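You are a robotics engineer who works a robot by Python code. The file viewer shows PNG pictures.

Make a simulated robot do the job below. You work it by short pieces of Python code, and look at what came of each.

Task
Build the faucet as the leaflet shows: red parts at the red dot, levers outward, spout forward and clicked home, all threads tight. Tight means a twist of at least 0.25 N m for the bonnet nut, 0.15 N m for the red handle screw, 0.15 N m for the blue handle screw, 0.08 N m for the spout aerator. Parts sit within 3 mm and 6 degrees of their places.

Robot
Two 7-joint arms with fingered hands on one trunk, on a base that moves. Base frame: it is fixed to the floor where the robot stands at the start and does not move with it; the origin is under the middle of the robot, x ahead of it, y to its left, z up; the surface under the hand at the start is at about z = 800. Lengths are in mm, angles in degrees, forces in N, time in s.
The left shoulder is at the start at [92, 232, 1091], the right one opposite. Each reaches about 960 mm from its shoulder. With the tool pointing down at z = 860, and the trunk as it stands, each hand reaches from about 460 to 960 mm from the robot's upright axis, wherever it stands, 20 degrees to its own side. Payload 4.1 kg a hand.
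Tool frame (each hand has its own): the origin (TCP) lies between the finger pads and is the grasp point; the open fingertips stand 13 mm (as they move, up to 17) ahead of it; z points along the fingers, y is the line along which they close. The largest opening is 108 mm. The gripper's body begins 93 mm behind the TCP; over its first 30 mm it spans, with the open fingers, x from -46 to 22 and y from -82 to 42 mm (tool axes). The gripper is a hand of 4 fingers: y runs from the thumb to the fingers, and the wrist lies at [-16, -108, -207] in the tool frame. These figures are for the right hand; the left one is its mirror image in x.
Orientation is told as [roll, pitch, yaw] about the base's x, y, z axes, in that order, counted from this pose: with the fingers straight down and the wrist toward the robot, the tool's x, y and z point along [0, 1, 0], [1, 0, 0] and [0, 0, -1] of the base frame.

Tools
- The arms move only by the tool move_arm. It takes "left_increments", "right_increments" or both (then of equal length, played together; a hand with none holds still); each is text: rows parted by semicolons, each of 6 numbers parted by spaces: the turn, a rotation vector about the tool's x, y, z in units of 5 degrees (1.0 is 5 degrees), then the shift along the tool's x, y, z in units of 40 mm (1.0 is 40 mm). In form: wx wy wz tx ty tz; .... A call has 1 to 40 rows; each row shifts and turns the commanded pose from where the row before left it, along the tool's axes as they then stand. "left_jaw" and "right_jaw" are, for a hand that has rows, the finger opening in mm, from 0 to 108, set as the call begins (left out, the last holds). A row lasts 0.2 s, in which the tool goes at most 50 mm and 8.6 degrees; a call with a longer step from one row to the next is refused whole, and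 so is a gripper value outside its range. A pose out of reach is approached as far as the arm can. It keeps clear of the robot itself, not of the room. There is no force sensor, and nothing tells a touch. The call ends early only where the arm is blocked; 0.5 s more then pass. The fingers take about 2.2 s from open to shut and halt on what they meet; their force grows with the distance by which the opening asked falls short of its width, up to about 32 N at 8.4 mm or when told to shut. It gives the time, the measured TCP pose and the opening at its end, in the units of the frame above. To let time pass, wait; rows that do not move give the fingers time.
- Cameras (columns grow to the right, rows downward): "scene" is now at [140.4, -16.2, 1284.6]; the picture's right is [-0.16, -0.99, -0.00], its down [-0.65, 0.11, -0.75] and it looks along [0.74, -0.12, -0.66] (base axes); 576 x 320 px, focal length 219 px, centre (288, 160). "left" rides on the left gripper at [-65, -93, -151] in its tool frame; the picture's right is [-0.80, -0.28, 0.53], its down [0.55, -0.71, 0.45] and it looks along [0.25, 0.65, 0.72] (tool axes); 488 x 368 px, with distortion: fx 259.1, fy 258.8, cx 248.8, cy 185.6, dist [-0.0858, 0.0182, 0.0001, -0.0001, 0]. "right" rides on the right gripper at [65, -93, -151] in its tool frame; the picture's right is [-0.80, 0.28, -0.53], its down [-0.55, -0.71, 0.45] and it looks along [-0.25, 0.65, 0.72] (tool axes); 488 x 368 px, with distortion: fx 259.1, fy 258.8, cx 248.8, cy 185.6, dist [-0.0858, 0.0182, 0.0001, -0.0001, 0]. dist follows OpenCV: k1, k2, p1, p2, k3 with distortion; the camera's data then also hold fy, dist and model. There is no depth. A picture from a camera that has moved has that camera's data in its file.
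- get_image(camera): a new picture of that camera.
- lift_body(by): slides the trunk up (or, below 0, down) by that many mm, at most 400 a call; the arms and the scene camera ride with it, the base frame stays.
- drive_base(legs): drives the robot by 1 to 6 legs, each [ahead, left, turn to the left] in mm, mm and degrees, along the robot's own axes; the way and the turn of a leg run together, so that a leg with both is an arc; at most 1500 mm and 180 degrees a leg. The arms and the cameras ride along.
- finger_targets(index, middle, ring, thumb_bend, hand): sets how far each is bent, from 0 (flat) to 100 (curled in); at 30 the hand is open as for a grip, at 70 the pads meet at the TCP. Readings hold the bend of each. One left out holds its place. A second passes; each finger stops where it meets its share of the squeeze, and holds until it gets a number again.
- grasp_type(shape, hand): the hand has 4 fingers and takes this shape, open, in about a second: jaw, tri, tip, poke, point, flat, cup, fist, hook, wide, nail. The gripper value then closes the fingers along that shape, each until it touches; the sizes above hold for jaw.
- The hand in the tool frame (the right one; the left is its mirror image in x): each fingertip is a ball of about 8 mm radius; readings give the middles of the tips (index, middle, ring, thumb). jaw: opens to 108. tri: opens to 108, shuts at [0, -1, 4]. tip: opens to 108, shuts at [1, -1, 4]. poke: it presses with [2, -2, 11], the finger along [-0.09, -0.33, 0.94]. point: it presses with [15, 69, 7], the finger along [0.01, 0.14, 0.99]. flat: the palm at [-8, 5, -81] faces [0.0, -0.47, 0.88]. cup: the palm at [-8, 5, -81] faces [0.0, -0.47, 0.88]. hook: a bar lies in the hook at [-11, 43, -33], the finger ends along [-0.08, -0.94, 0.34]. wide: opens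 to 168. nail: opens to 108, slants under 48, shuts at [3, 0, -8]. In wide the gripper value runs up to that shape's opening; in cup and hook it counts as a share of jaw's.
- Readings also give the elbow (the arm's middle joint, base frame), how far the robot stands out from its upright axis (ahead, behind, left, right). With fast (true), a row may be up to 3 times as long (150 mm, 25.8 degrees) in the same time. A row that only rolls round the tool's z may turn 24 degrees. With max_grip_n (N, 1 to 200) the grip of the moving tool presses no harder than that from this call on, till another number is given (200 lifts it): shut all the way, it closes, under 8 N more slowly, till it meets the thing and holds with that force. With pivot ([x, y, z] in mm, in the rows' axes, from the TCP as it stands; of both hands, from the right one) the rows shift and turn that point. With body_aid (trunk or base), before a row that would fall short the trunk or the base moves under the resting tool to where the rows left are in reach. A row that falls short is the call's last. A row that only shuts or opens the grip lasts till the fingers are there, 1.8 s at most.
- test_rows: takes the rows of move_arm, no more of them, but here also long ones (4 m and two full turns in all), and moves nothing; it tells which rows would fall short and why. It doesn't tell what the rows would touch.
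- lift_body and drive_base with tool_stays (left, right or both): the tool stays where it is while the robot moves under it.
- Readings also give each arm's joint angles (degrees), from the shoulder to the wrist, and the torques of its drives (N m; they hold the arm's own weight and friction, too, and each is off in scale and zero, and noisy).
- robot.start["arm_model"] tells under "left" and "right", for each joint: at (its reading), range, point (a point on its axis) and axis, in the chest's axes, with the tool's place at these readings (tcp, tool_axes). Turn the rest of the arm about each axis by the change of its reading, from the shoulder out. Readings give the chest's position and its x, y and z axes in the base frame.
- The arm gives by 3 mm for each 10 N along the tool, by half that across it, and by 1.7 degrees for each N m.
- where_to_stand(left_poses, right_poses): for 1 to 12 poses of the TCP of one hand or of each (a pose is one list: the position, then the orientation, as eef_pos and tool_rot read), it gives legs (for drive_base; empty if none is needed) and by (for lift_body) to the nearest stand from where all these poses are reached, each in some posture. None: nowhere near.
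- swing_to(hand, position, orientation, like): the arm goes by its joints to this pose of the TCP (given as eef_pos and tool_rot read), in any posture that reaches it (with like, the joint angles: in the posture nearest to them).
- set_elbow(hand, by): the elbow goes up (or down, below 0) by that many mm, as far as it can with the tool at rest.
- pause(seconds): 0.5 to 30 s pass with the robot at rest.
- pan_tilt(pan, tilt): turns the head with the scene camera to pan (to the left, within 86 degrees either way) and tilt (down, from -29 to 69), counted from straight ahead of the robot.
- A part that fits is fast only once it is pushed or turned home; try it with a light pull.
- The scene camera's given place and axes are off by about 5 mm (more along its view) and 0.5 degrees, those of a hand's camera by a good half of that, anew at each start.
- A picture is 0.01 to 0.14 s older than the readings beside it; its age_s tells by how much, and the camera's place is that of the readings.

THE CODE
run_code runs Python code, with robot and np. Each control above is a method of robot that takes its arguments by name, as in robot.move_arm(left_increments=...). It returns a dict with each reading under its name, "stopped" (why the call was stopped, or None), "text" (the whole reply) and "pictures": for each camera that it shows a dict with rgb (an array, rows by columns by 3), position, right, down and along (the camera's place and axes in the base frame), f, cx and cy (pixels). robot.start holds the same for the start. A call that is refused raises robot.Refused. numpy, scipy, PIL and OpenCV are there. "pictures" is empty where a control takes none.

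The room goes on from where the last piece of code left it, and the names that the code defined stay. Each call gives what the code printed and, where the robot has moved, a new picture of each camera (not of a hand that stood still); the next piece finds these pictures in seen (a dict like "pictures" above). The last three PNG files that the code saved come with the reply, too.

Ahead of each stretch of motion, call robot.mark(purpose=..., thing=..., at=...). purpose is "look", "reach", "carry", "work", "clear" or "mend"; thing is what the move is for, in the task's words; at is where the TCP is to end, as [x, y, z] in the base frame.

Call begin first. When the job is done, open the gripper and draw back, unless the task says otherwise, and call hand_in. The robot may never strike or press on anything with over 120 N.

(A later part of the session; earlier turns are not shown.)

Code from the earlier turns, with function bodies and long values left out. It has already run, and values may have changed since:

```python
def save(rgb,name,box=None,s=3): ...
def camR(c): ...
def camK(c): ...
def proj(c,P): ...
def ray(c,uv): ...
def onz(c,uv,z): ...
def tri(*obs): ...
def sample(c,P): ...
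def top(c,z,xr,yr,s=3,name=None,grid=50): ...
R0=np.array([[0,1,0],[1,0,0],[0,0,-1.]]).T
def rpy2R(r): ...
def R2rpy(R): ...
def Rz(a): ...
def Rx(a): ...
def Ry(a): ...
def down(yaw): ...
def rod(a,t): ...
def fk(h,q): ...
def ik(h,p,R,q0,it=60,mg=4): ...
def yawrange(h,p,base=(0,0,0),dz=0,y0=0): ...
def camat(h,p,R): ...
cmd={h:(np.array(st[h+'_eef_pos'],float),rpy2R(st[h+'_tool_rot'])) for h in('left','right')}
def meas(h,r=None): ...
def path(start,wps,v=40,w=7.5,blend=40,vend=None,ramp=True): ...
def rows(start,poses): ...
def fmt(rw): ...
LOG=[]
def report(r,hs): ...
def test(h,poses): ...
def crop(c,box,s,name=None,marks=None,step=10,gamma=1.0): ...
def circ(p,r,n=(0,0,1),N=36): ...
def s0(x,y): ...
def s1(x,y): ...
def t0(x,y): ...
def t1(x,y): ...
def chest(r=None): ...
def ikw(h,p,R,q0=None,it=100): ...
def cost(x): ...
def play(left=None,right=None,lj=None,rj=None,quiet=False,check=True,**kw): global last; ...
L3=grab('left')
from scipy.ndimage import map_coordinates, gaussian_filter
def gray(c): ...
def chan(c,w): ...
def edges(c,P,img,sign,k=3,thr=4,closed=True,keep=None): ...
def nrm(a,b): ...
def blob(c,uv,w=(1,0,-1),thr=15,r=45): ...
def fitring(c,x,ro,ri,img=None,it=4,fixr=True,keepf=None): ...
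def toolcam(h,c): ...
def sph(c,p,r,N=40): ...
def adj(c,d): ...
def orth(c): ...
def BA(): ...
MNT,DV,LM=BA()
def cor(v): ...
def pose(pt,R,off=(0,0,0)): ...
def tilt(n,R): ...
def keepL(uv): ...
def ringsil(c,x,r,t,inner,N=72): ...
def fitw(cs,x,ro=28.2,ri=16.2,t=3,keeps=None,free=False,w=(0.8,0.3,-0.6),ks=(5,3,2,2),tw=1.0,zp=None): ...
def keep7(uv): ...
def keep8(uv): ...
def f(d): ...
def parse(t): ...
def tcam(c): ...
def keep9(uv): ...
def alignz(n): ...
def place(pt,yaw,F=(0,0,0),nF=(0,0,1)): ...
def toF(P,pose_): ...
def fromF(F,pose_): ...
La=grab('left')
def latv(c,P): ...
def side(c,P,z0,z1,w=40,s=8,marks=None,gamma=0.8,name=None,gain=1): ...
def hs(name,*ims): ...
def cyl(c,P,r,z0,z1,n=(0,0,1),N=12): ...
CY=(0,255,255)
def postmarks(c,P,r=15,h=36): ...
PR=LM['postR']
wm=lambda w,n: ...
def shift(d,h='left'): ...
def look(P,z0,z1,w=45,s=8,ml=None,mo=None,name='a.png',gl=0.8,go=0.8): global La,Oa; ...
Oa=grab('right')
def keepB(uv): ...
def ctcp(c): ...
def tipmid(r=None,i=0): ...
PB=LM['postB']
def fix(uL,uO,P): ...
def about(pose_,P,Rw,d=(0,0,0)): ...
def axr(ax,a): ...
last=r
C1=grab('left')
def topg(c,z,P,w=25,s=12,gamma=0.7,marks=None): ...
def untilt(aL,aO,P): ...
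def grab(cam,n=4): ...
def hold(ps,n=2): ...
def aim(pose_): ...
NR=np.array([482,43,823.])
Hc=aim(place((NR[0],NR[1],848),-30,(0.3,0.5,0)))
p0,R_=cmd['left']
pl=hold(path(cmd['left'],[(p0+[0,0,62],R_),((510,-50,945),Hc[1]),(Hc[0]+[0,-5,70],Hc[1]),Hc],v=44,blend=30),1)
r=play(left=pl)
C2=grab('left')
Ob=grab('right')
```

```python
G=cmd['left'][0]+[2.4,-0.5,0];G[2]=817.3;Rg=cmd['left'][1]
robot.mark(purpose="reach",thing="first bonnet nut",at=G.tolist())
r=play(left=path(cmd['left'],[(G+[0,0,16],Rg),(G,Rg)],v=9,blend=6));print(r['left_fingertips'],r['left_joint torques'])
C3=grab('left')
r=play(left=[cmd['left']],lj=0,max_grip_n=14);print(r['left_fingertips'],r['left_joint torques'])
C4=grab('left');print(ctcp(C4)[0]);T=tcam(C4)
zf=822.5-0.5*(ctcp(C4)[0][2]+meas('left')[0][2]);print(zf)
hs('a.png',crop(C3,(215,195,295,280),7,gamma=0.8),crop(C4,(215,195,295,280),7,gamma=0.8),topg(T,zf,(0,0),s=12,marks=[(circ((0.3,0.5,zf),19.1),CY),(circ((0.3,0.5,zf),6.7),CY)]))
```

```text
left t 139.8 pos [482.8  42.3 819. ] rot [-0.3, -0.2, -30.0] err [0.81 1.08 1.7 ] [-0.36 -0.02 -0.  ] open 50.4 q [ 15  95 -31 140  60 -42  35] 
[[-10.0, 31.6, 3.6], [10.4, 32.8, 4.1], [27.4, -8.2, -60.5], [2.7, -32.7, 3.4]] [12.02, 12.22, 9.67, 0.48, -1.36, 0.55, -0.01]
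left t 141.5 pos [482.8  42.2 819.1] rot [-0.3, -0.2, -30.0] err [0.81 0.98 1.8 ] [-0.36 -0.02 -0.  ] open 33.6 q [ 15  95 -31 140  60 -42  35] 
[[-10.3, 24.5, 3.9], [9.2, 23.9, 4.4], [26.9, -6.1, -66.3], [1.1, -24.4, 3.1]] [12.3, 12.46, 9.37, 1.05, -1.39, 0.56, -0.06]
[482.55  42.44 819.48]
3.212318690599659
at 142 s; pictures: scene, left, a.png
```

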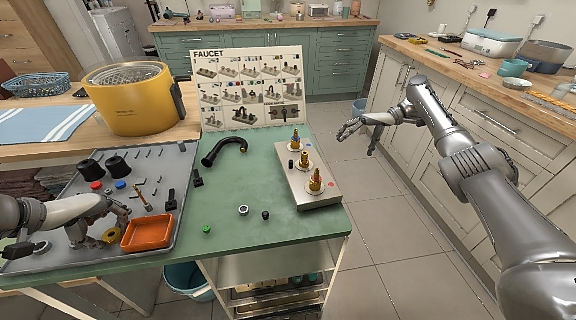

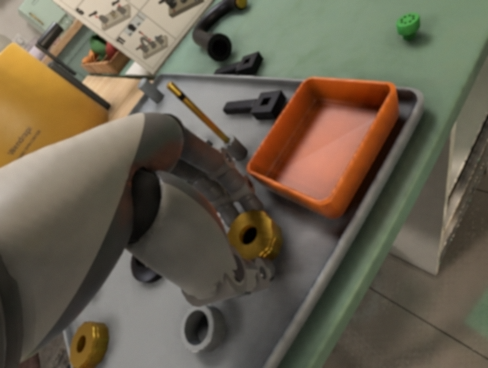

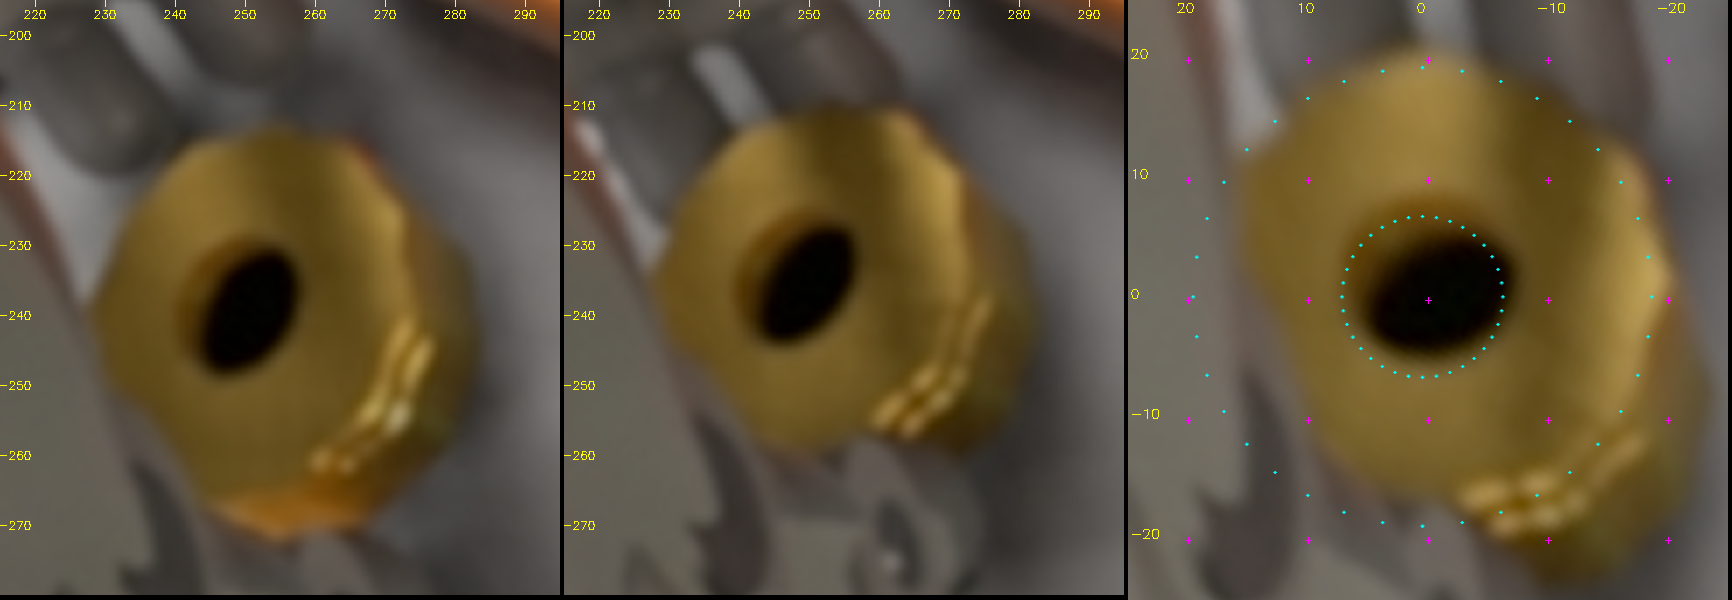

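```python
HF=np.array([1.9,0.2,3.2]);H=aim(place((PR[0],PR[1],926),-35,HF))
robot.mark(purpose="carry",thing="first bonnet nut",at=H[0].tolist())
p0,Rg=cmd['left']
r=play(left=hold(path(cmd['left'],[(p0+[-3,3,118],Rg),((490,-120,950),H[1]),(H[0]+[0,15,22],H[1]),H],v=40,blend=30),2));print(r['left_fingertips'])
look(PR,845,955,w=30,s=9,name='a.png')
```

```text
Traceback (most recent call last):
  File "code75", line 5, in <module>
    r=play(left=hold(path(cmd['left'],[(p0+[-3,3,118],Rg),((490,-120,950),H[1]),(H[0]+[0,15,22],H[1]),H],v=40,blend=30),2));print(r['left_fingertips'])
  File "code18", line 14, in play
    if 'short' in t: raise RuntimeError(t)
                     ^^^^^^^^^^^^^^^^^^^^^
RuntimeError: left hand would fall short: row 7, 8 (row 7: joint 4, 6 at its end (1 is at the shoulder); short by 31.0 mm and 1.0 degrees; another posture of the arm reaches the last pose; with body_aid the robot looks for a place from which the rows are in reach)
left fingertips at the last pose, as now bent (base frame): [[550.0, -479.0, 919.0], [561.0, -464.0, 919.0], [546.0, -431.0, 990.0], [517.0, -443.0, 920.0]]
at 142 s; pictures: scene
```

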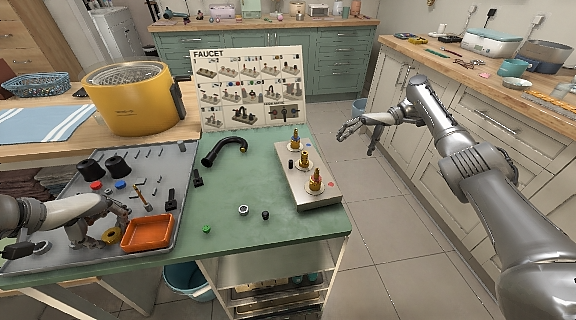

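```python
r=play(left=hold(path(cmd['left'],[(p0+[3,5,122],Rg),((560,-110,950),H[1]),(H[0]+[0,15,22],H[1]),H],v=40,blend=30),2));print(r['left_fingertips'])
look(PR,845,955,w=30,s=9,name='a.png')
```

```text
left t 147.0 pos [ 538.3 -455.8  923.2] rot [-0.2, 0.1, -34.8] err [4.35 3.16 2.6 ] [-0.11  0.2   0.2 ] open 33.0 q [ 78  21 -62 116  50 -90  69] 
[[-10.1, 23.0, 4.2], [9.2, 23.9, 4.4], [27.5, -5.4, -71.1], [1.1, -24.4, 3.1]]
lat L [-0.02 -1.  ] lat O [0.95 0.3 ]
at 147 s; pictures: scene, left, a.png
```

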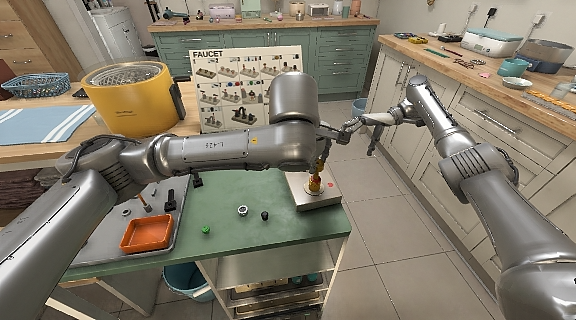

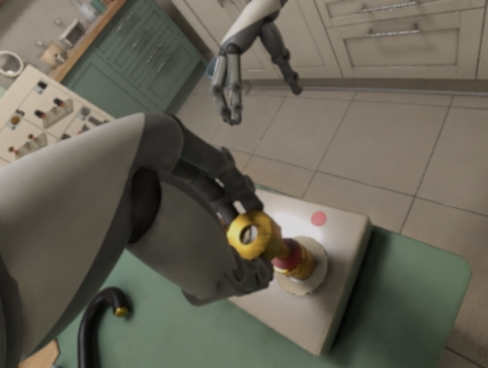

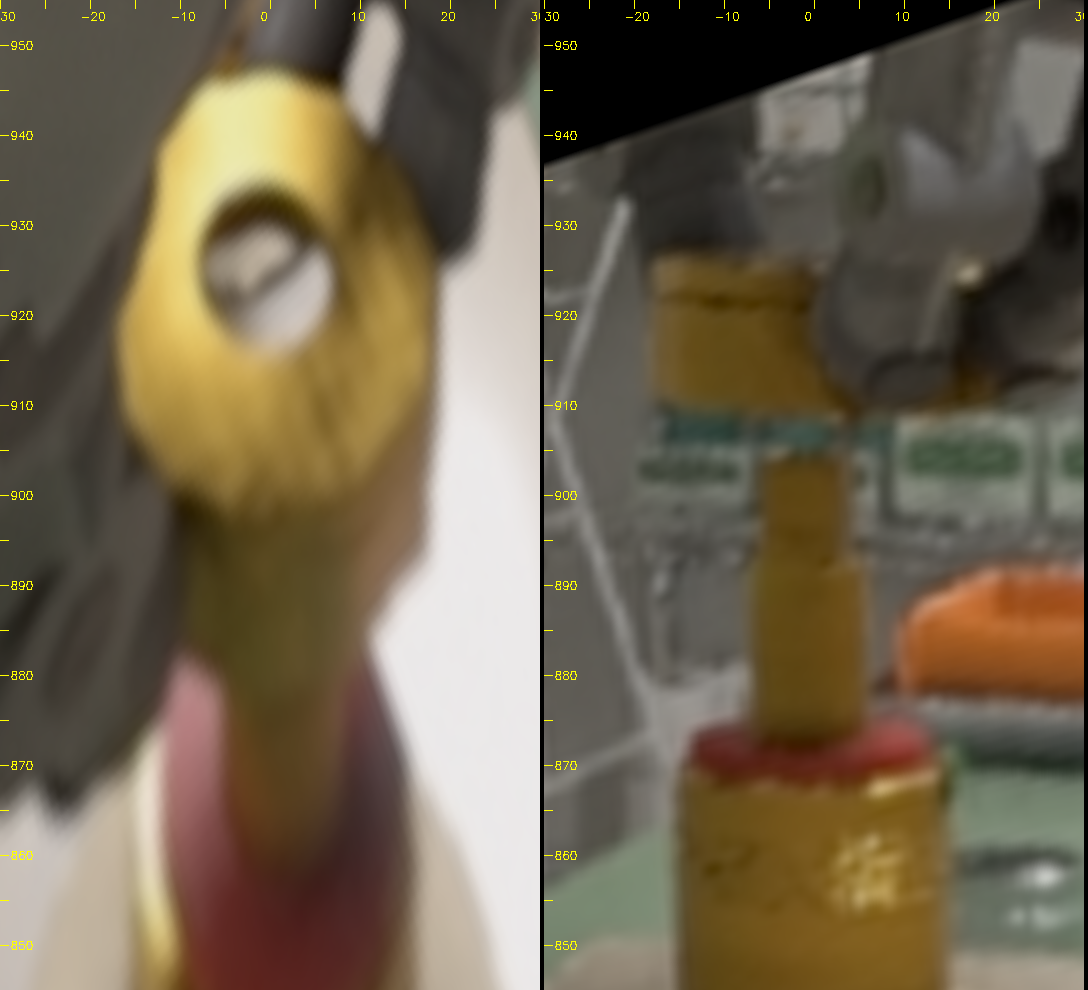

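```python
r=play(left=hold(path(cmd['left'],[shift((0,0,-15))],v=5),1));print(r['left_fingertips'])
look(PR,845,945,w=30,s=10,name='a.png')
```

```text
left t 148.7 pos [ 535.7 -458.5  908.5] rot [-0.2, 0.1, -34.8] err [1.75 0.46 2.9 ] [-0.11  0.2   0.2 ] open 32.9 q [ 77  20 -64 117  48 -90  70] 
[[-10.1, 23.0, 4.2], [9.2, 23.9, 4.4], [27.5, -5.4, -71.1], [1.1, -24.4, 3.1]]
lat L [-0.01 -1.  ] lat O [0.95 0.3 ]
at 149 s; pictures: scene, left, a.png
```

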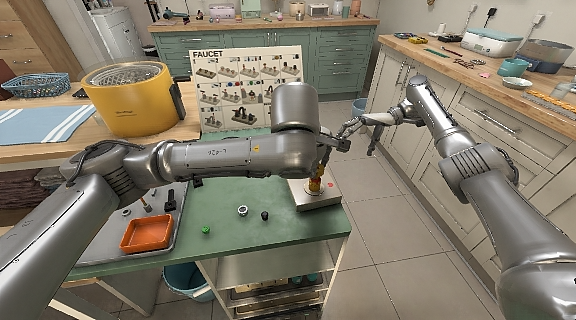

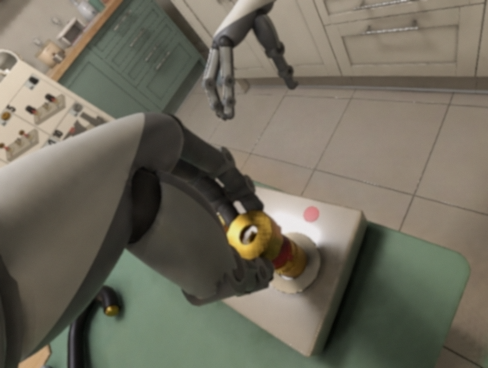

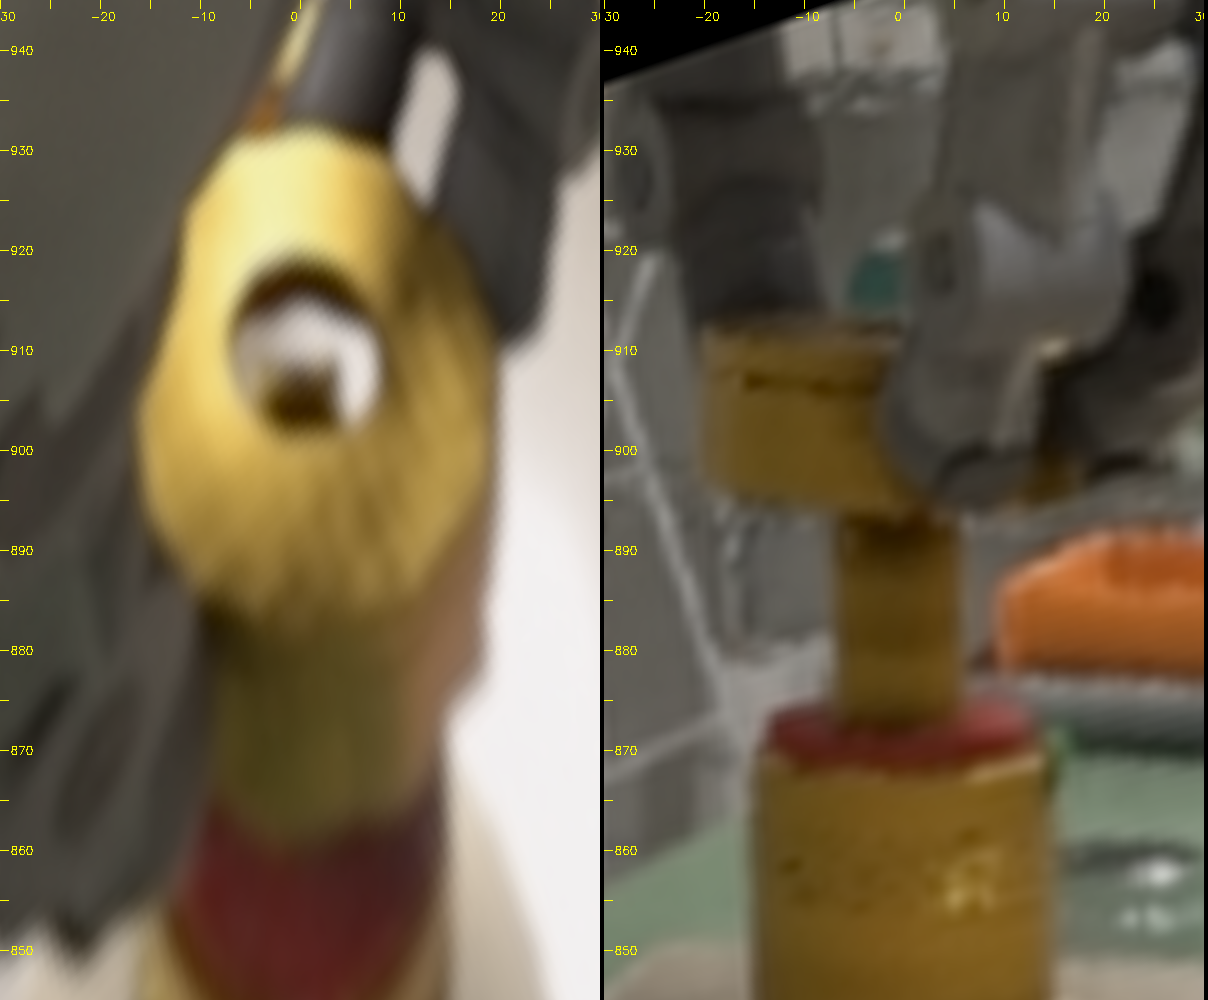

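```python
d=fix(1.0,-0.7,PR);print(d)
r=play(left=[shift(d+[0,0,-z]) for z in(0.5,2,4,6,9,13,17,20,22,23)]);print(r['left_fingertips'],r['left_joint torques'])
look(PR,835,925,w=30,s=10,name='a.png')
```

```text
[0.42 1.   0.  ]
left t 151.2 pos [ 536.7 -456.2  883.9] rot [-0.2, 0.1, -34.8] err [2.33 1.76 1.3 ] [-0.11  0.2   0.2 ] open 33.5 q [ 75  20 -66 116  45 -89  70] 
[[-10.1, 23.0, 4.2], [9.2, 23.9, 4.4], [27.5, -5.4, -71.1], [0.9, -23.5, 2.2]] [27.47, 3.89, 11.27, 2.21, -1.88, 0.35, -0.06]
lat L [-0.03 -1.  ] lat O [0.95 0.3 ]
at 151 s; pictures: scene, left, a.png
```

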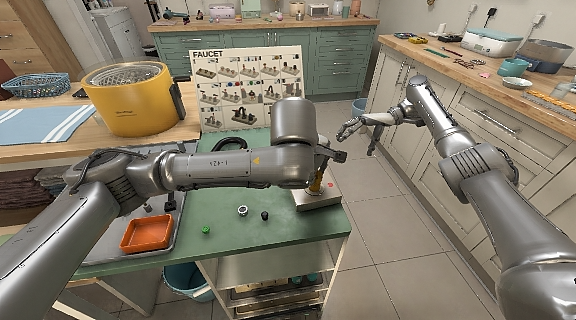

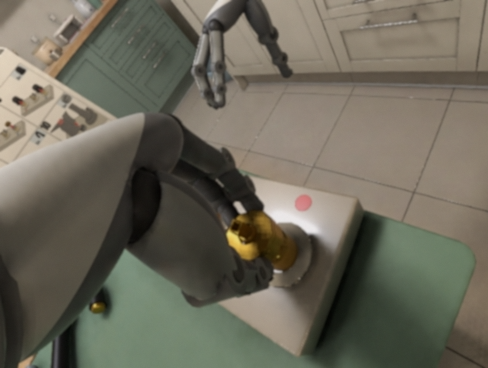

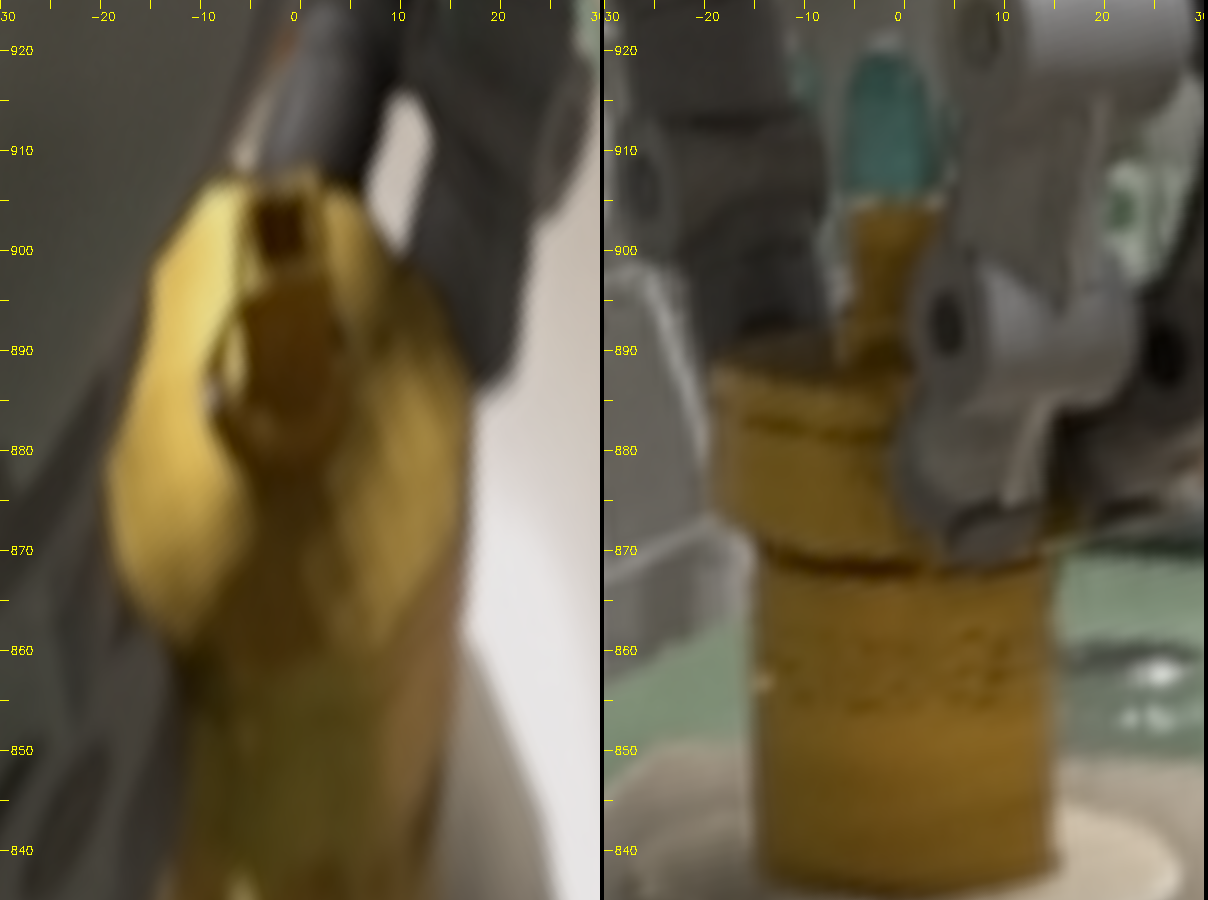

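```python
robot.mark(purpose="work",thing="first bonnet nut",at=[537,-457,873])
r=play(left=[shift([0,-0.3,-z]) for z in(1.5,3,4.5,6,7.5,9,9)]);print(r['left_fingertips'],r['left_joint torques'])
look(PR,835,925,w=30,s=10,name='a.png');print([l for l in r['text'].split('\n') if 'allow' in l])
```

```text
left t 153.1 pos [ 537.3 -457.   877.6] rot [-0.2, -0.3, -34.7] err [2.93 1.26 4.  ] [-0.34 -0.13  0.3 ] open 32.4 q [ 74  20 -66 116  44 -88  70] 
[[-10.1, 23.0, 4.2], [9.0, 23.2, 3.5], [27.5, -5.4, -71.1], [1.8, -24.0, 2.4]] [25.54, 3.83, 9.77, 1.42, -1.01, -0.31, -0.12]
lat L [-0.01 -1.  ] lat O [0.95 0.3 ]
["left joints allow a turn about the tool's z of: [220.0, -110.0]"]
at 153 s; pictures: scene, left, a.png
```

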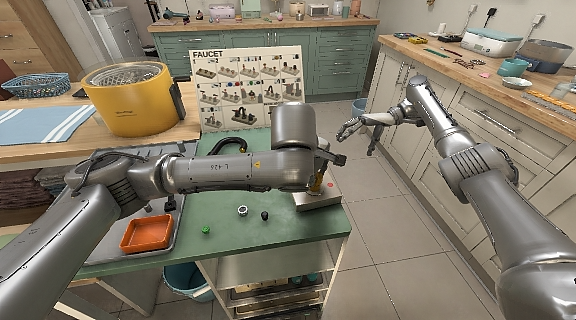

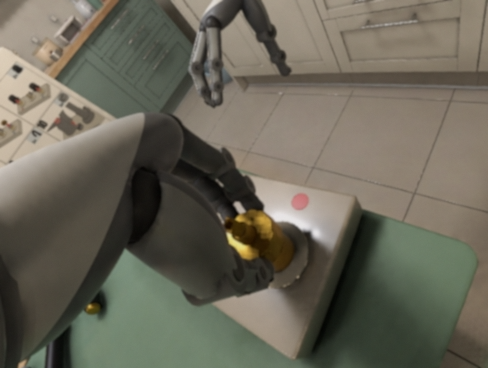

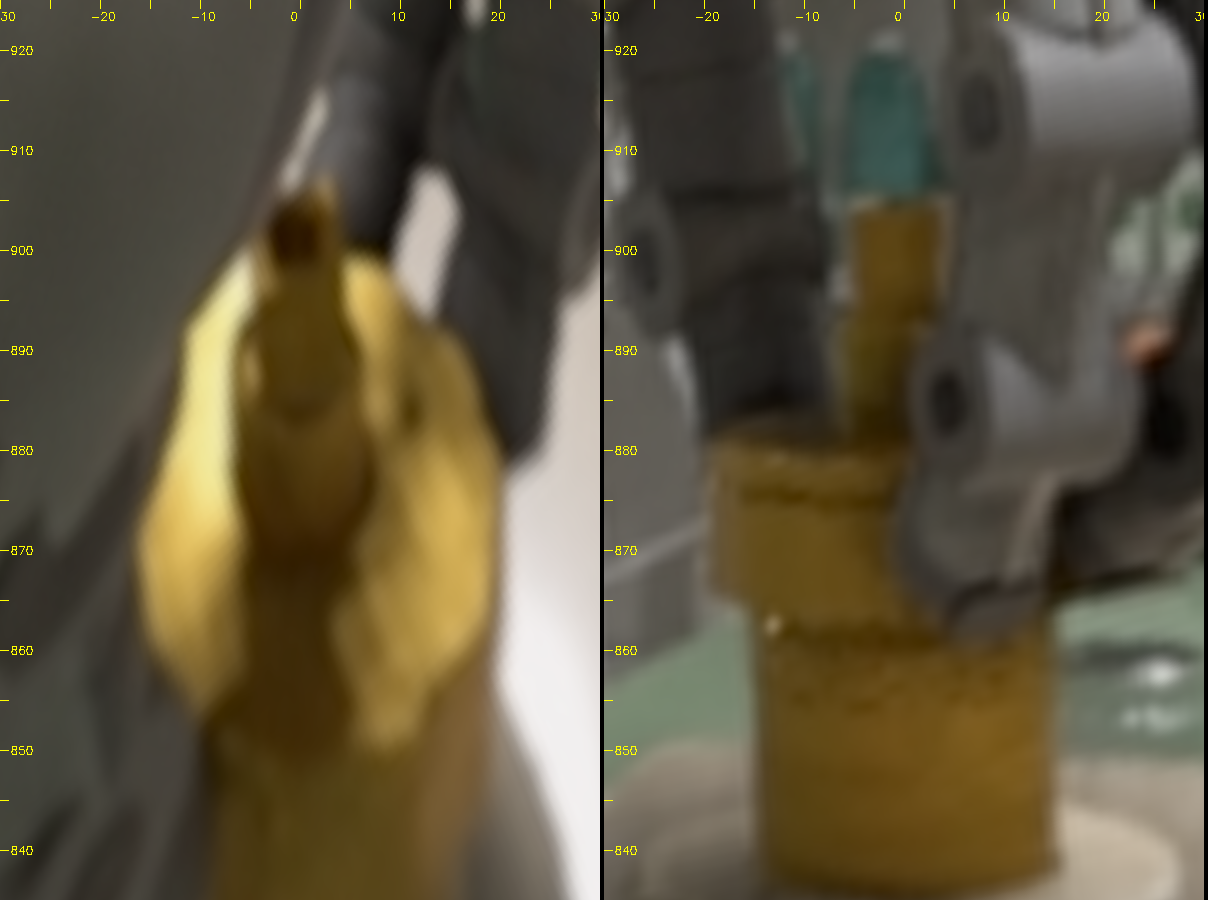

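```python
def turn(start,ang,F,dz=0,step=8.3,ramp=True):
    """poses that turn the hand about the vertical through its point F by ang (deg, + = anticlockwise from above)"""
    W=fromF(F,start);n=int(np.ceil(abs(ang)/step))+(1 if ramp else 0)
    w=np.ones(n)
    if ramp and n>2:w[0]=w[-1]=0.5
    t=np.cumsum(w)/w.sum();return [about(start,W,Rz(ang*k),(0,0,dz*k)) for k in t]
def obs(P,z0=845,z1=915,w=28,s=10,g=0.8): return side(grab('right'),P,z0,z1,w,s,None,g)
def handv(s=7): return crop(grab('left'),(215,195,295,280),s,gamma=0.8)
o0=side(Oa,PR,825,915,28,8);h0=crop(La,(215,195,295,280),6,gamma=0.8)
r=play(left=turn(cmd['left'],-100,HF,-0.5));print(r['left_fingertips'],r['left_joint torques'])
hs('a.png',o0,obs(PR,825,915,28,8),h0,handv(6))
```

```text
left t 156.4 pos [ 538.8 -455.8  876.3] rot [-0.1, -0.5, -134.6] err [1.56 1.9  3.2 ] [-0.28  0.42  0.4 ] open 33.2 q [ 80  17 -55  84 109 -84 -53] 
[[-9.9, 24.0, 4.3], [10.3, 24.6, 4.0], [27.5, -5.4, -71.1], [1.4, -22.8, 3.0]] [30.81, 5.94, 8.91, 0.92, -0.83, -0.62, -0.04]
at 156 s; pictures: scene, left, a.png
```

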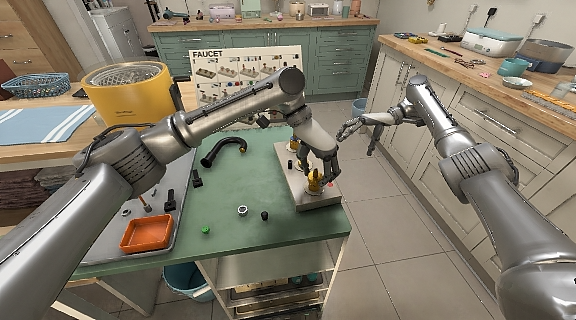

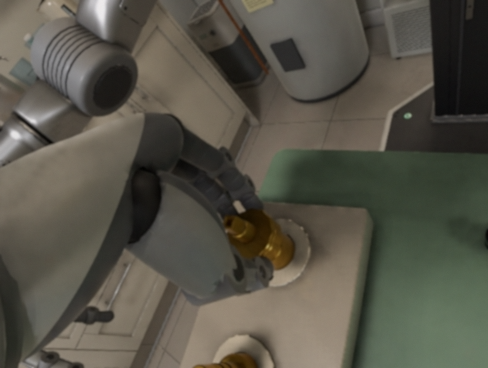

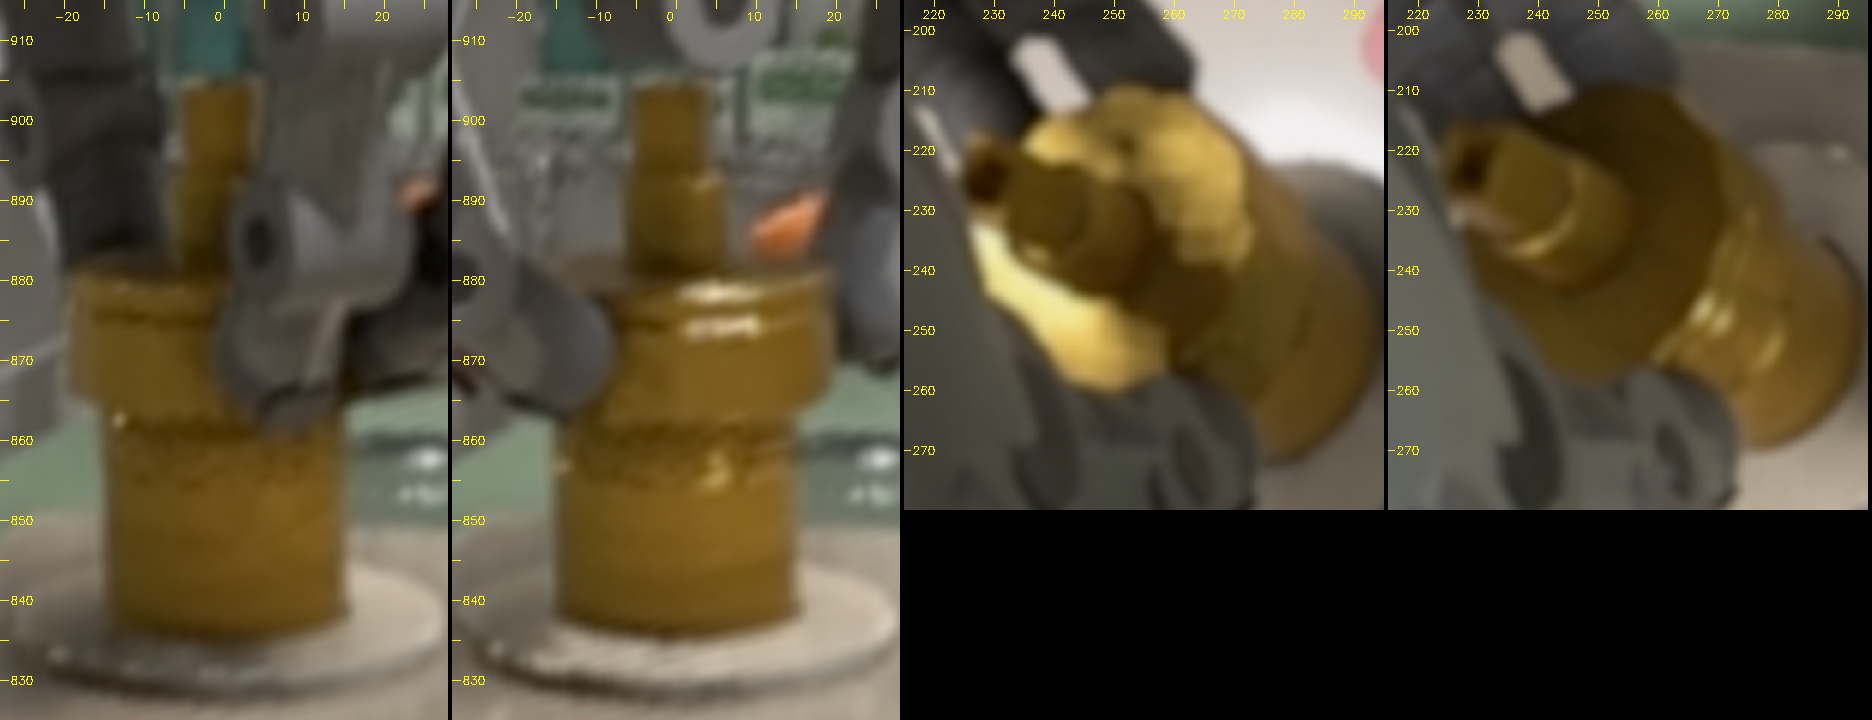

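```python
N0=Oa;N1=grab('right')
r=play(left=turn(cmd['left'],-90,HF,-0.6));print(r['left_fingertips'],r['left_joint torques'],r['left_elbow'])
N2=grab('right')
hs('a.png',side(N1,PR,825,915,28,8),side(N2,PR,825,915,28,8),handv(6))
def prof(c,P,u0,u1,z0,z1):
    e,d=latv(c,P);U,Z=np.meshgrid(np.linspace(u0,u1,9),np.arange(z0,z1,0.1));W=np.array([P[0],P[1],0])+U[...,None]*e+Z[...,None]*np.array([0,0,1.])
    uv=proj(c,W)-0.5;g=np.asarray(c['rgb'],np.float32)
    return Z[:,0],np.stack([map_coordinates(g[...,k],[uv[...,1],uv[...,0]],order=3).mean(1) for k in range(3)],1)
def zedge(c,P,u0,u1,z0,z1,mode='grad'):
    z,f=prof(c,P,u0,u1,z0-1,z1+1)
    if mode=='min': return round(float(z[10:-10][gaussian_filter(f.sum(1),4)[10:-10].argmin()]),1)
    g=np.linalg.norm(f[20:]-f[:-20],axis=1);return round(float(z[10:-10][g.argmax()]),1)
for c in(N0,N1,N2): print(zedge(c,PR,-6,-2,857,865,'min'),zedge(c,PR,-3,3,826,832,'min'),zedge(c,PR,-3,2,900,908))
```

```text
left t 159.3 pos [ 537.8 -459.9  875.9] rot [0.4, -0.4, 135.2] err [0.28 0.49 3.4 ] [-0.    0.57  0.2 ] open 33.5 q [ 105   -3  -83   53  125 -115 -147] 
[[-9.9, 24.0, 4.3], [8.9, 25.8, 3.4], [27.5, -5.4, -71.1], [1.4, -22.8, 3.0]] [29.34, 9.49, 5.94, -5.53, -2.34, -0.04, -0.11] [428.8, -256.1, 1137.3]
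861.1 828.2 904.8
860.6 828.0 904.1
859.1 827.2 903.8
at 159 s; pictures: scene, left, a.png
```

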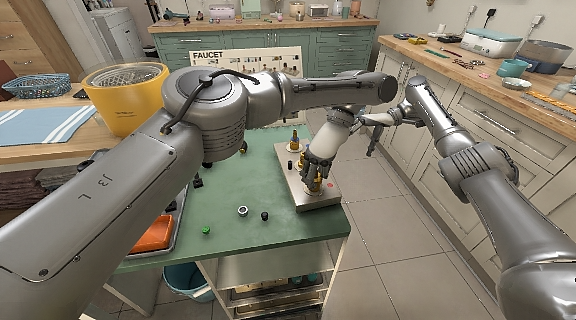

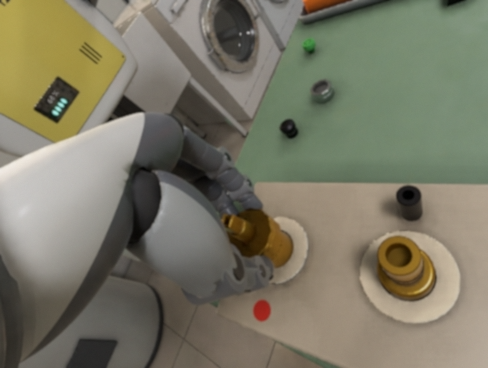

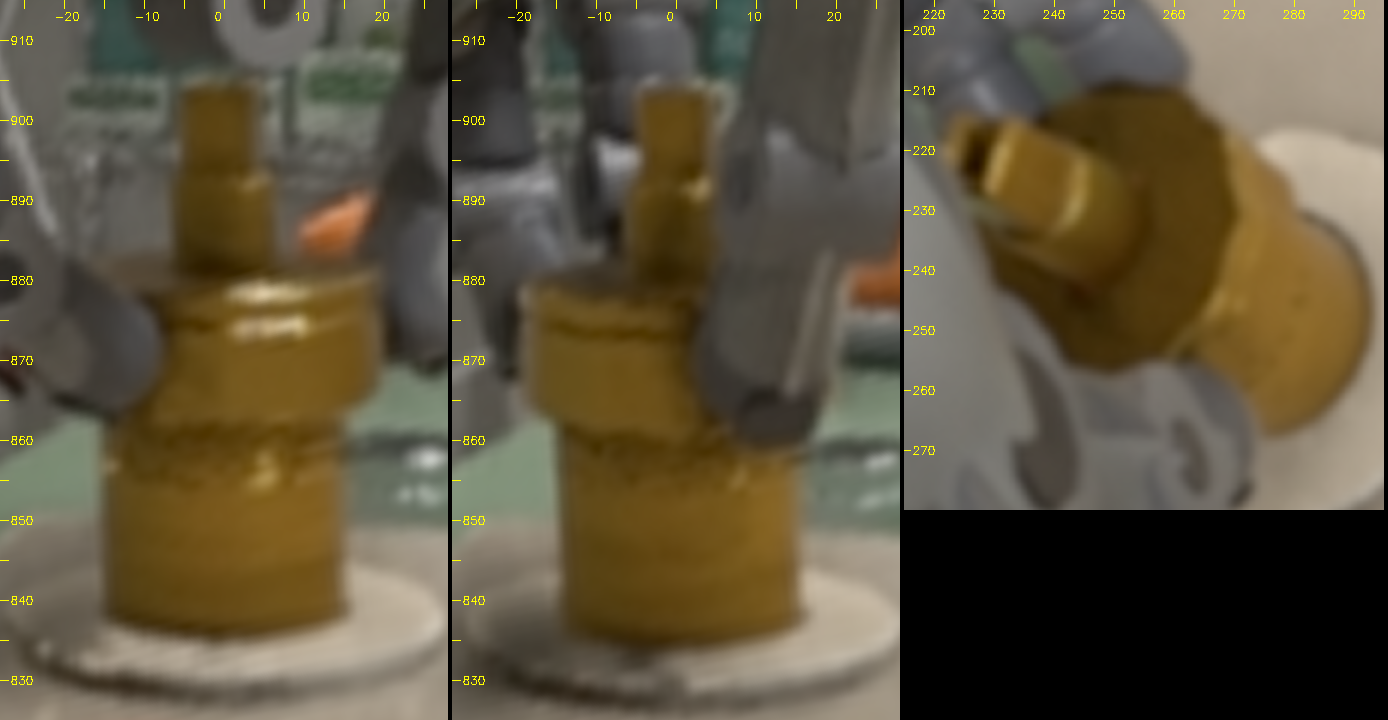

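```python
def yaw(h='left'):
    A=cmd[h][1]@R0.T;return np.degrees(np.arctan2(A[1,0],A[0,0]))
def regrip(ang,F,op,force,dz=0,step=13):
    play(left=[cmd['left']],lj=op,quiet=True)
    r=play(left=hold(turn(cmd['left'],ang,F,dz,step=step),1),fast=True)
    r=play(left=[cmd['left']],lj=0,max_grip_n=force);print(r['left_fingertips']);return r
HF=np.array([1.2,0.3,3.2])
regrip(280,HF,54,14,dz=0.3)
N3=grab('right');h0=handv(6)
r=play(left=turn(cmd['left'],-265,HF,-1.5));print(r['left_fingertips'],r['left_joint torques'],r['left_elbow'])
N4=grab('right')
hs('a.png',side(N3,PR,825,915,28,8),side(N4,PR,825,915,28,8),h0,handv(6))
for c in(N3,N4): print(zedge(c,PR,-6,-2,855,863,'min'),zedge(c,PR,-3,3,826,832,'min'),zedge(c,PR,-3,2,900,908))
```

```text
Traceback (most recent call last):
  File "code82", line 9, in <module>
    regrip(280,HF,54,14,dz=0.3)
    ~~~~~~^^^^^^^^^^^^^^^^^^^^^
  File "code82", line 6, in regrip
    r=play(left=hold(turn(cmd['left'],ang,F,dz,step=step),1),fast=True)
  File "code18", line 14, in play
    if 'short' in t: raise RuntimeError(t)
                     ^^^^^^^^^^^^^^^^^^^^^
RuntimeError: left hand would fall short: row 14, 15, 16, 17, 18, 19, 20, 21, 22, 23, 24 (row 14: the arm would meet the robot's body; short by 0.0 mm and 9.0 degrees; another posture of the arm reaches the last pose; with body_aid the robot looks for a place from which the rows are in reach)
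left fingertips at the last pose, as now bent (base frame): [[566.0, -437.0, 871.0], [549.0, -426.0, 871.0], [512.0, -450.0, 935.0], [515.0, -487.0, 872.0]]
at 161 s; pictures: scene, left
```

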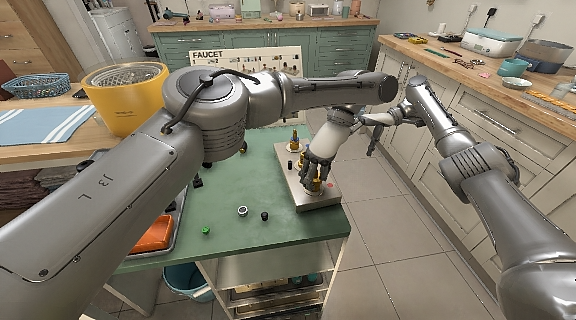

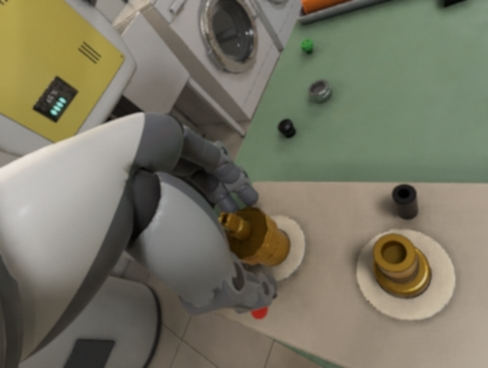

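```python
print(last['left_joint angles'],last['left_elbow'],[l for l in last['text'].split('\n') if 'allow' in l])
for ang,step in((280,8.3),(200,8.3),(170,8.3),(100,8.3)):
    print(ang,step);test('left',turn(cmd['left'],ang,HF,0,step))
def selfmotion(h,n=14,st=6):
    p,R=meas(h);c,A=chest();out=[]
    for sg in(-1,1):
        q=np.array(last[h+'_joint angles']);n0=None
        for i in range(n):
            P,Q,pts_,axs=fk(h,q);J=np.r_[np.cross(axs,P-pts_).T/300,axs.T];v=np.linalg.svd(J)[2][-1]
            v*=sg*np.sign(v[2]) if n0 is None else np.sign(v@n0)
            n0=v;q,ok=ik(h,A.T@(p-c),A.T@R,q+v*st,mg=-40)
            if i%2:print(sg,q.round(),(c+A@fk(h,q)[2][3]).round(),ok)
selfmotion('left',10)
```

```text
[105.0, -2.9, -83.2, 52.6, 124.3, -114.8, -146.9] [428.8, -256.1, 1137.3] ["left joints allow a turn about the tool's z of: [30.0, -160.0]"]
280 8.3
left hand would fall short: row 21, 22, 23, 24, 25, 26, 27, 28, 29, 30, 31, 32, 33, 34, 35 (row 21: the arm would meet the robot's body; short by 1.0 mm and 8.0 degrees; another posture of the arm reaches the last pose; with body_aid the robot looks for a place from which the rows are in reach)
left fingertips at the last pose, as now bent (base frame): [[566.0, -437.0, 871.0], [549.0, -426.0, 871.0], [512.0, -451.0, 935.0], [515.0, -487.0, 872.0]]
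200 8.3
left hand would fall short: row 21, 22, 23, 24, 25, 26 (row 21: the arm would meet the robot's body; short by 0.0 mm and 3.0 degrees; another posture of the arm reaches the last pose; with body_aid the robot looks for a place from which the rows are in reach)
left fingertips at the last pose, as now bent (base frame): [[564.0, -483.0, 871.0], [572.0, -464.0, 871.0], [541.0, -431.0, 935.0], [506.0, -441.0, 872.0]]
170 8.3
left hand would fall short: row 22 (row 22: the arm would meet the robot's body; short by 0.0 mm and 4.0 degrees; another posture of the arm reaches the last pose; with body_aid the robot looks for a place from which the rows are in reach)
left fingertips at the last pose, as now bent (base frame): [[549.0, -492.0, 871.0], [565.0, -481.0, 871.0], [555.0, -437.0, 935.0], [519.0, -428.0, 872.0]]
100 8.3
every row is in reach
left fingertips at the last pose, as now bent (base frame): [[510.0, -480.0, 871.0], [526.0, -492.0, 871.0], [565.0, -467.0, 935.0], [561.0, -430.0, 872.0]]
-1 [ 109.   -5.  -91.   49.  131. -112. -151.] [ 418. -271. 1151.] True
-1 [ 112.   -6.  -98.   48.  138. -110. -155.] [ 408. -282. 1165.] True
-1 [ 116.   -7. -106.   46.  145. -107. -159.] [ 397. -295. 1175.] True
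-1 [ 119.  -10. -113.   44.  152. -106. -163.] [ 386. -308. 1181.] True
-1 [ 121.  -12. -121.   42.  160. -105. -167.] [ 374. -322. 1183.] True
1 [ 101.   -4.  -76.   52.  117. -119. -145.] [ 431. -255. 1115.] True
1 [  97.   -5.  -68.   52.  110. -123. -143.] [ 434. -252. 1094.] True
1 [  93.   -6.  -61.   53.  103. -128. -141.] [ 433. -252. 1073.] True
1 [  90.   -8.  -54.   53.   95. -132. -140.] [ 429. -255. 1052.] True
1 [  87.  -10.  -47.   53.   87. -137. -139.] [ 423. -262. 1034.] True
at 161 s; pictures: scene
```

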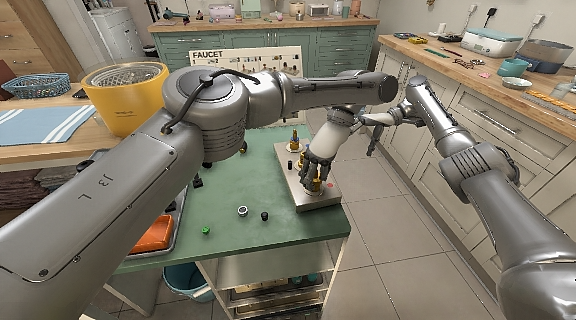

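```python
def allow(): return [l for l in last['text'].split('\n') if 'allow' in l]
r=play(left=turn(cmd['left'],110,HF,0,step=11),fast=True);print(r['left_elbow'],allow())
for t in LOG[-8:]:
    d=parse(t);print(d['left_tool_rot'],d['left_joint angles'],d['left_elbow'])
test('left',turn(cmd['left'],170,HF,0,11));
```

```text
left t 163.4 pos [ 537.  -460.   873.5] rot [-0.3, -0.5, -114.8] err [ 0.3  -1.46  1.  ] [-0.33  0.48  0.2 ] open 54.0 q [105  27 -92  91 136 -44 -49] 
[461.0, -70.4, 1198.5] ["left joints allow a turn about the tool's z of: [140.0, -50.0]"]
[ -0.2   0.1 -34.8] [ 78.2  20.9 -62.2 116.5  49.6 -90.5  69.2] [ 469.1  -53.1 1021.4]
[ -0.2   0.1 -34.8] [ 77.   20.5 -63.5 116.6  47.9 -90.   69.5] [ 470.   -54.9 1013. ]
[ -0.2   0.1 -34.8] [ 74.8  20.4 -65.5 116.5  45.1 -88.6  69.5] [463.1 -49.3 999.2]
[ -0.2  -0.3 -34.7] [ 74.   20.3 -66.1 116.3  43.9 -88.   69.5] [464.7 -51.3 993.9]
[  -0.1   -0.5 -134.6] [ 80.3  16.9 -55.3  84.1 108.8 -83.6 -53.3] [ 470.4  -81.  1032.9]
[  0.4  -0.4 135.2] [ 105.    -2.9  -83.2   52.6  124.6 -114.9 -146.9] [ 428.8 -256.1 1137.3]
[  0.2  -0.2 135.1] [ 105.    -2.9  -83.2   52.6  124.3 -114.8 -146.9] [ 428.8 -256.1 1137.3]
[  -0.3   -0.5 -114.8] [105.4  26.9 -92.   91.3 136.4 -44.5 -49.1] [ 461.   -70.4 1198.5]
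every row is in reach
left fingertips at the last pose, as now bent (base frame): [[566.0, -437.0, 871.0], [550.0, -426.0, 871.0], [512.0, -450.0, 935.0], [516.0, -487.0, 872.0]]
at 163 s; pictures: scene, left
```

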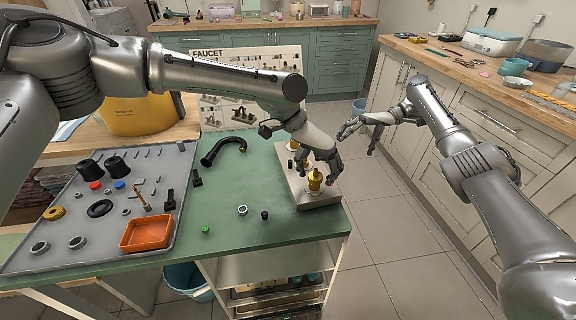

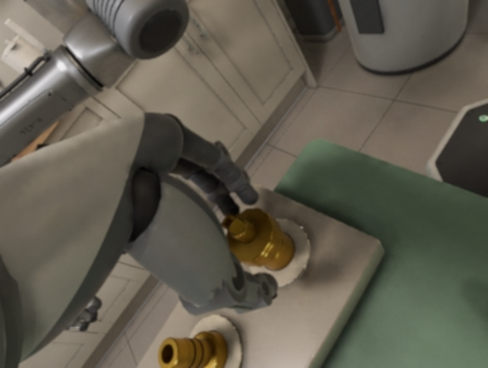

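```python
r=robot.set_elbow(hand='left',by=-150);last=r;report(r,['left']);print(r['left_elbow'],allow())
r=play(left=hold(turn(cmd['left'],170,HF,0.5,step=12),1),fast=True);print(r['left_elbow'],allow())
r=play(left=[cmd['left']],lj=0,max_grip_n=14);print(r['left_fingertips'])
N3=grab('right');hs('a.png',side(N3,PR,825,915,28,8),handv(6))
test('left',turn(cmd['left'],-240,HF,-1.3));
```

```text
left t 164.7 pos [ 537.7 -457.7  875.1] rot [-0.3, -0.1, -114.9] err [1.   0.84 2.6 ] [0.04 0.31 0.1 ] open 54.0 q [ 82  24 -64  95 104 -66 -32] 
[473.9, -44.4, 1058.2] []
left t 168.5 pos [ 538.2 -460.4  875.8] rot [0.1, 0.1, 55.2] err [2.18 0.51 2.8 ] [-0.02  0.14  0.2 ] open 54.0 q [ 107    7  -87   92   90 -107  160] 
[445.2, -201.0, 1170.5] ["left joints allow a turn about the tool's z of: [130.0, -20.0]"]
left t 169.8 pos [ 537.4 -459.3  874.6] rot [0.1, 0.0, 55.1] err [1.38 1.61 1.6 ] [0.06 0.08 0.1 ] open 33.1 q [ 107    7  -87   93   89 -107  160] 
[[-9.9, 22.4, 3.7], [9.6, 24.4, 3.5], [27.1, -7.2, -60.9], [2.2, -25.8, 3.5]]
every row is in reach
left fingertips at the last pose, as now bent (base frame): [[519.0, -447.0, 871.0], [516.0, -466.0, 871.0], [545.0, -486.0, 936.0], [566.0, -463.0, 872.0]]
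at 170 s; pictures: scene, left, a.png
```

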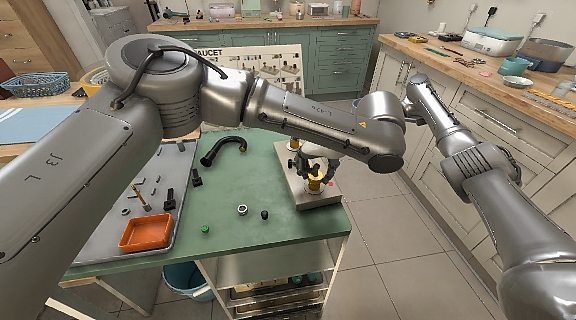

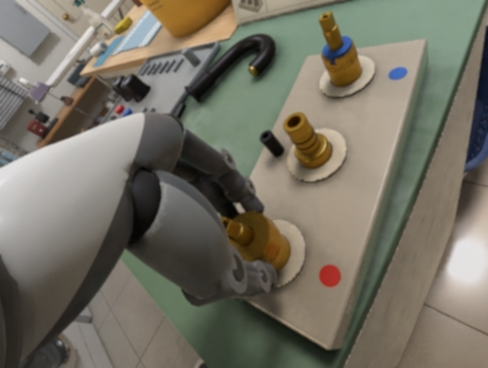

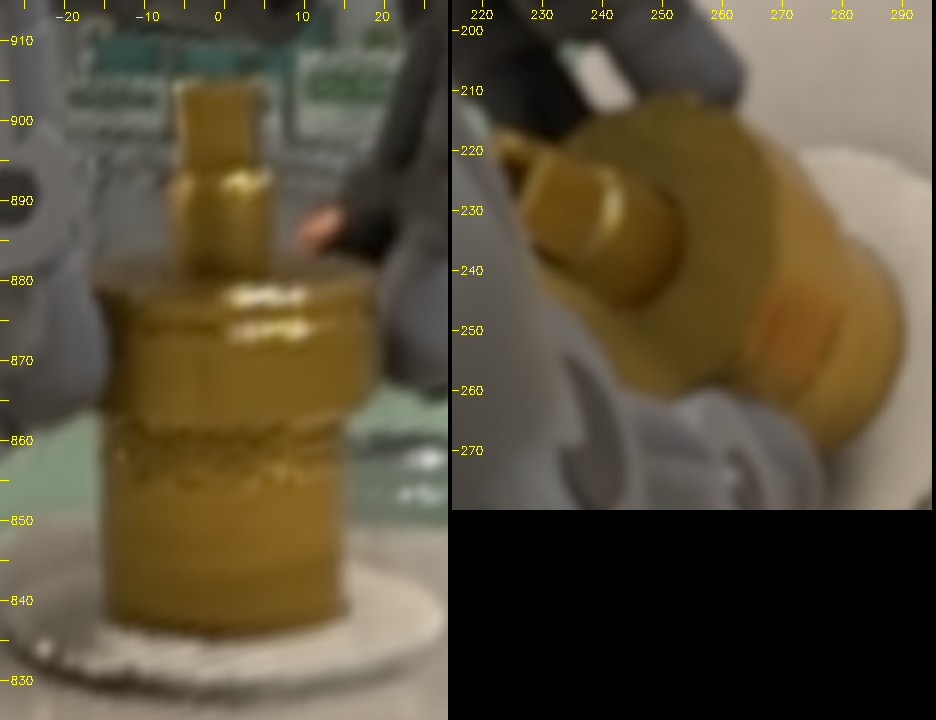

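```python
h0=handv(6)
r=play(left=turn(cmd['left'],-235,HF,-1.5));print(r['left_fingertips'],r['left_joint torques'],r['left_elbow'],allow())
N4=grab('right')
hs('a.png',side(N3,PR,825,915,28,8),side(N4,PR,825,915,28,8),h0,handv(6))
for c in(N3,N4): print(zedge(c,PR,-6,-2,855,863,'min'),zedge(c,PR,-3,3,826,832,'min'),zedge(c,PR,-3,2,900,908))
```

```text
left t 176.3 pos [ 538.3 -459.9  873.6] rot [0.4, -0.1, -179.7] err [ 0.64 -0.45  2.1 ] [-0.4  0.1  0.3] open 33.2 q [  95    6  -70   59  127 -102 -104] 
[[-10.3, 24.4, 3.7], [9.6, 24.4, 3.5], [26.4, -5.1, -71.4], [0.1, -22.9, 1.7]] [30.47, 8.46, 6.46, -3.69, -2.85, -0.33, -0.17] [457.8, -184.7, 1109.3] ["left joints allow a turn about the tool's z of: [80.0, -90.0]"]
860.2 828.0 905.2
858.8 827.9 903.8
at 176 s; pictures: scene, left, a.png
```

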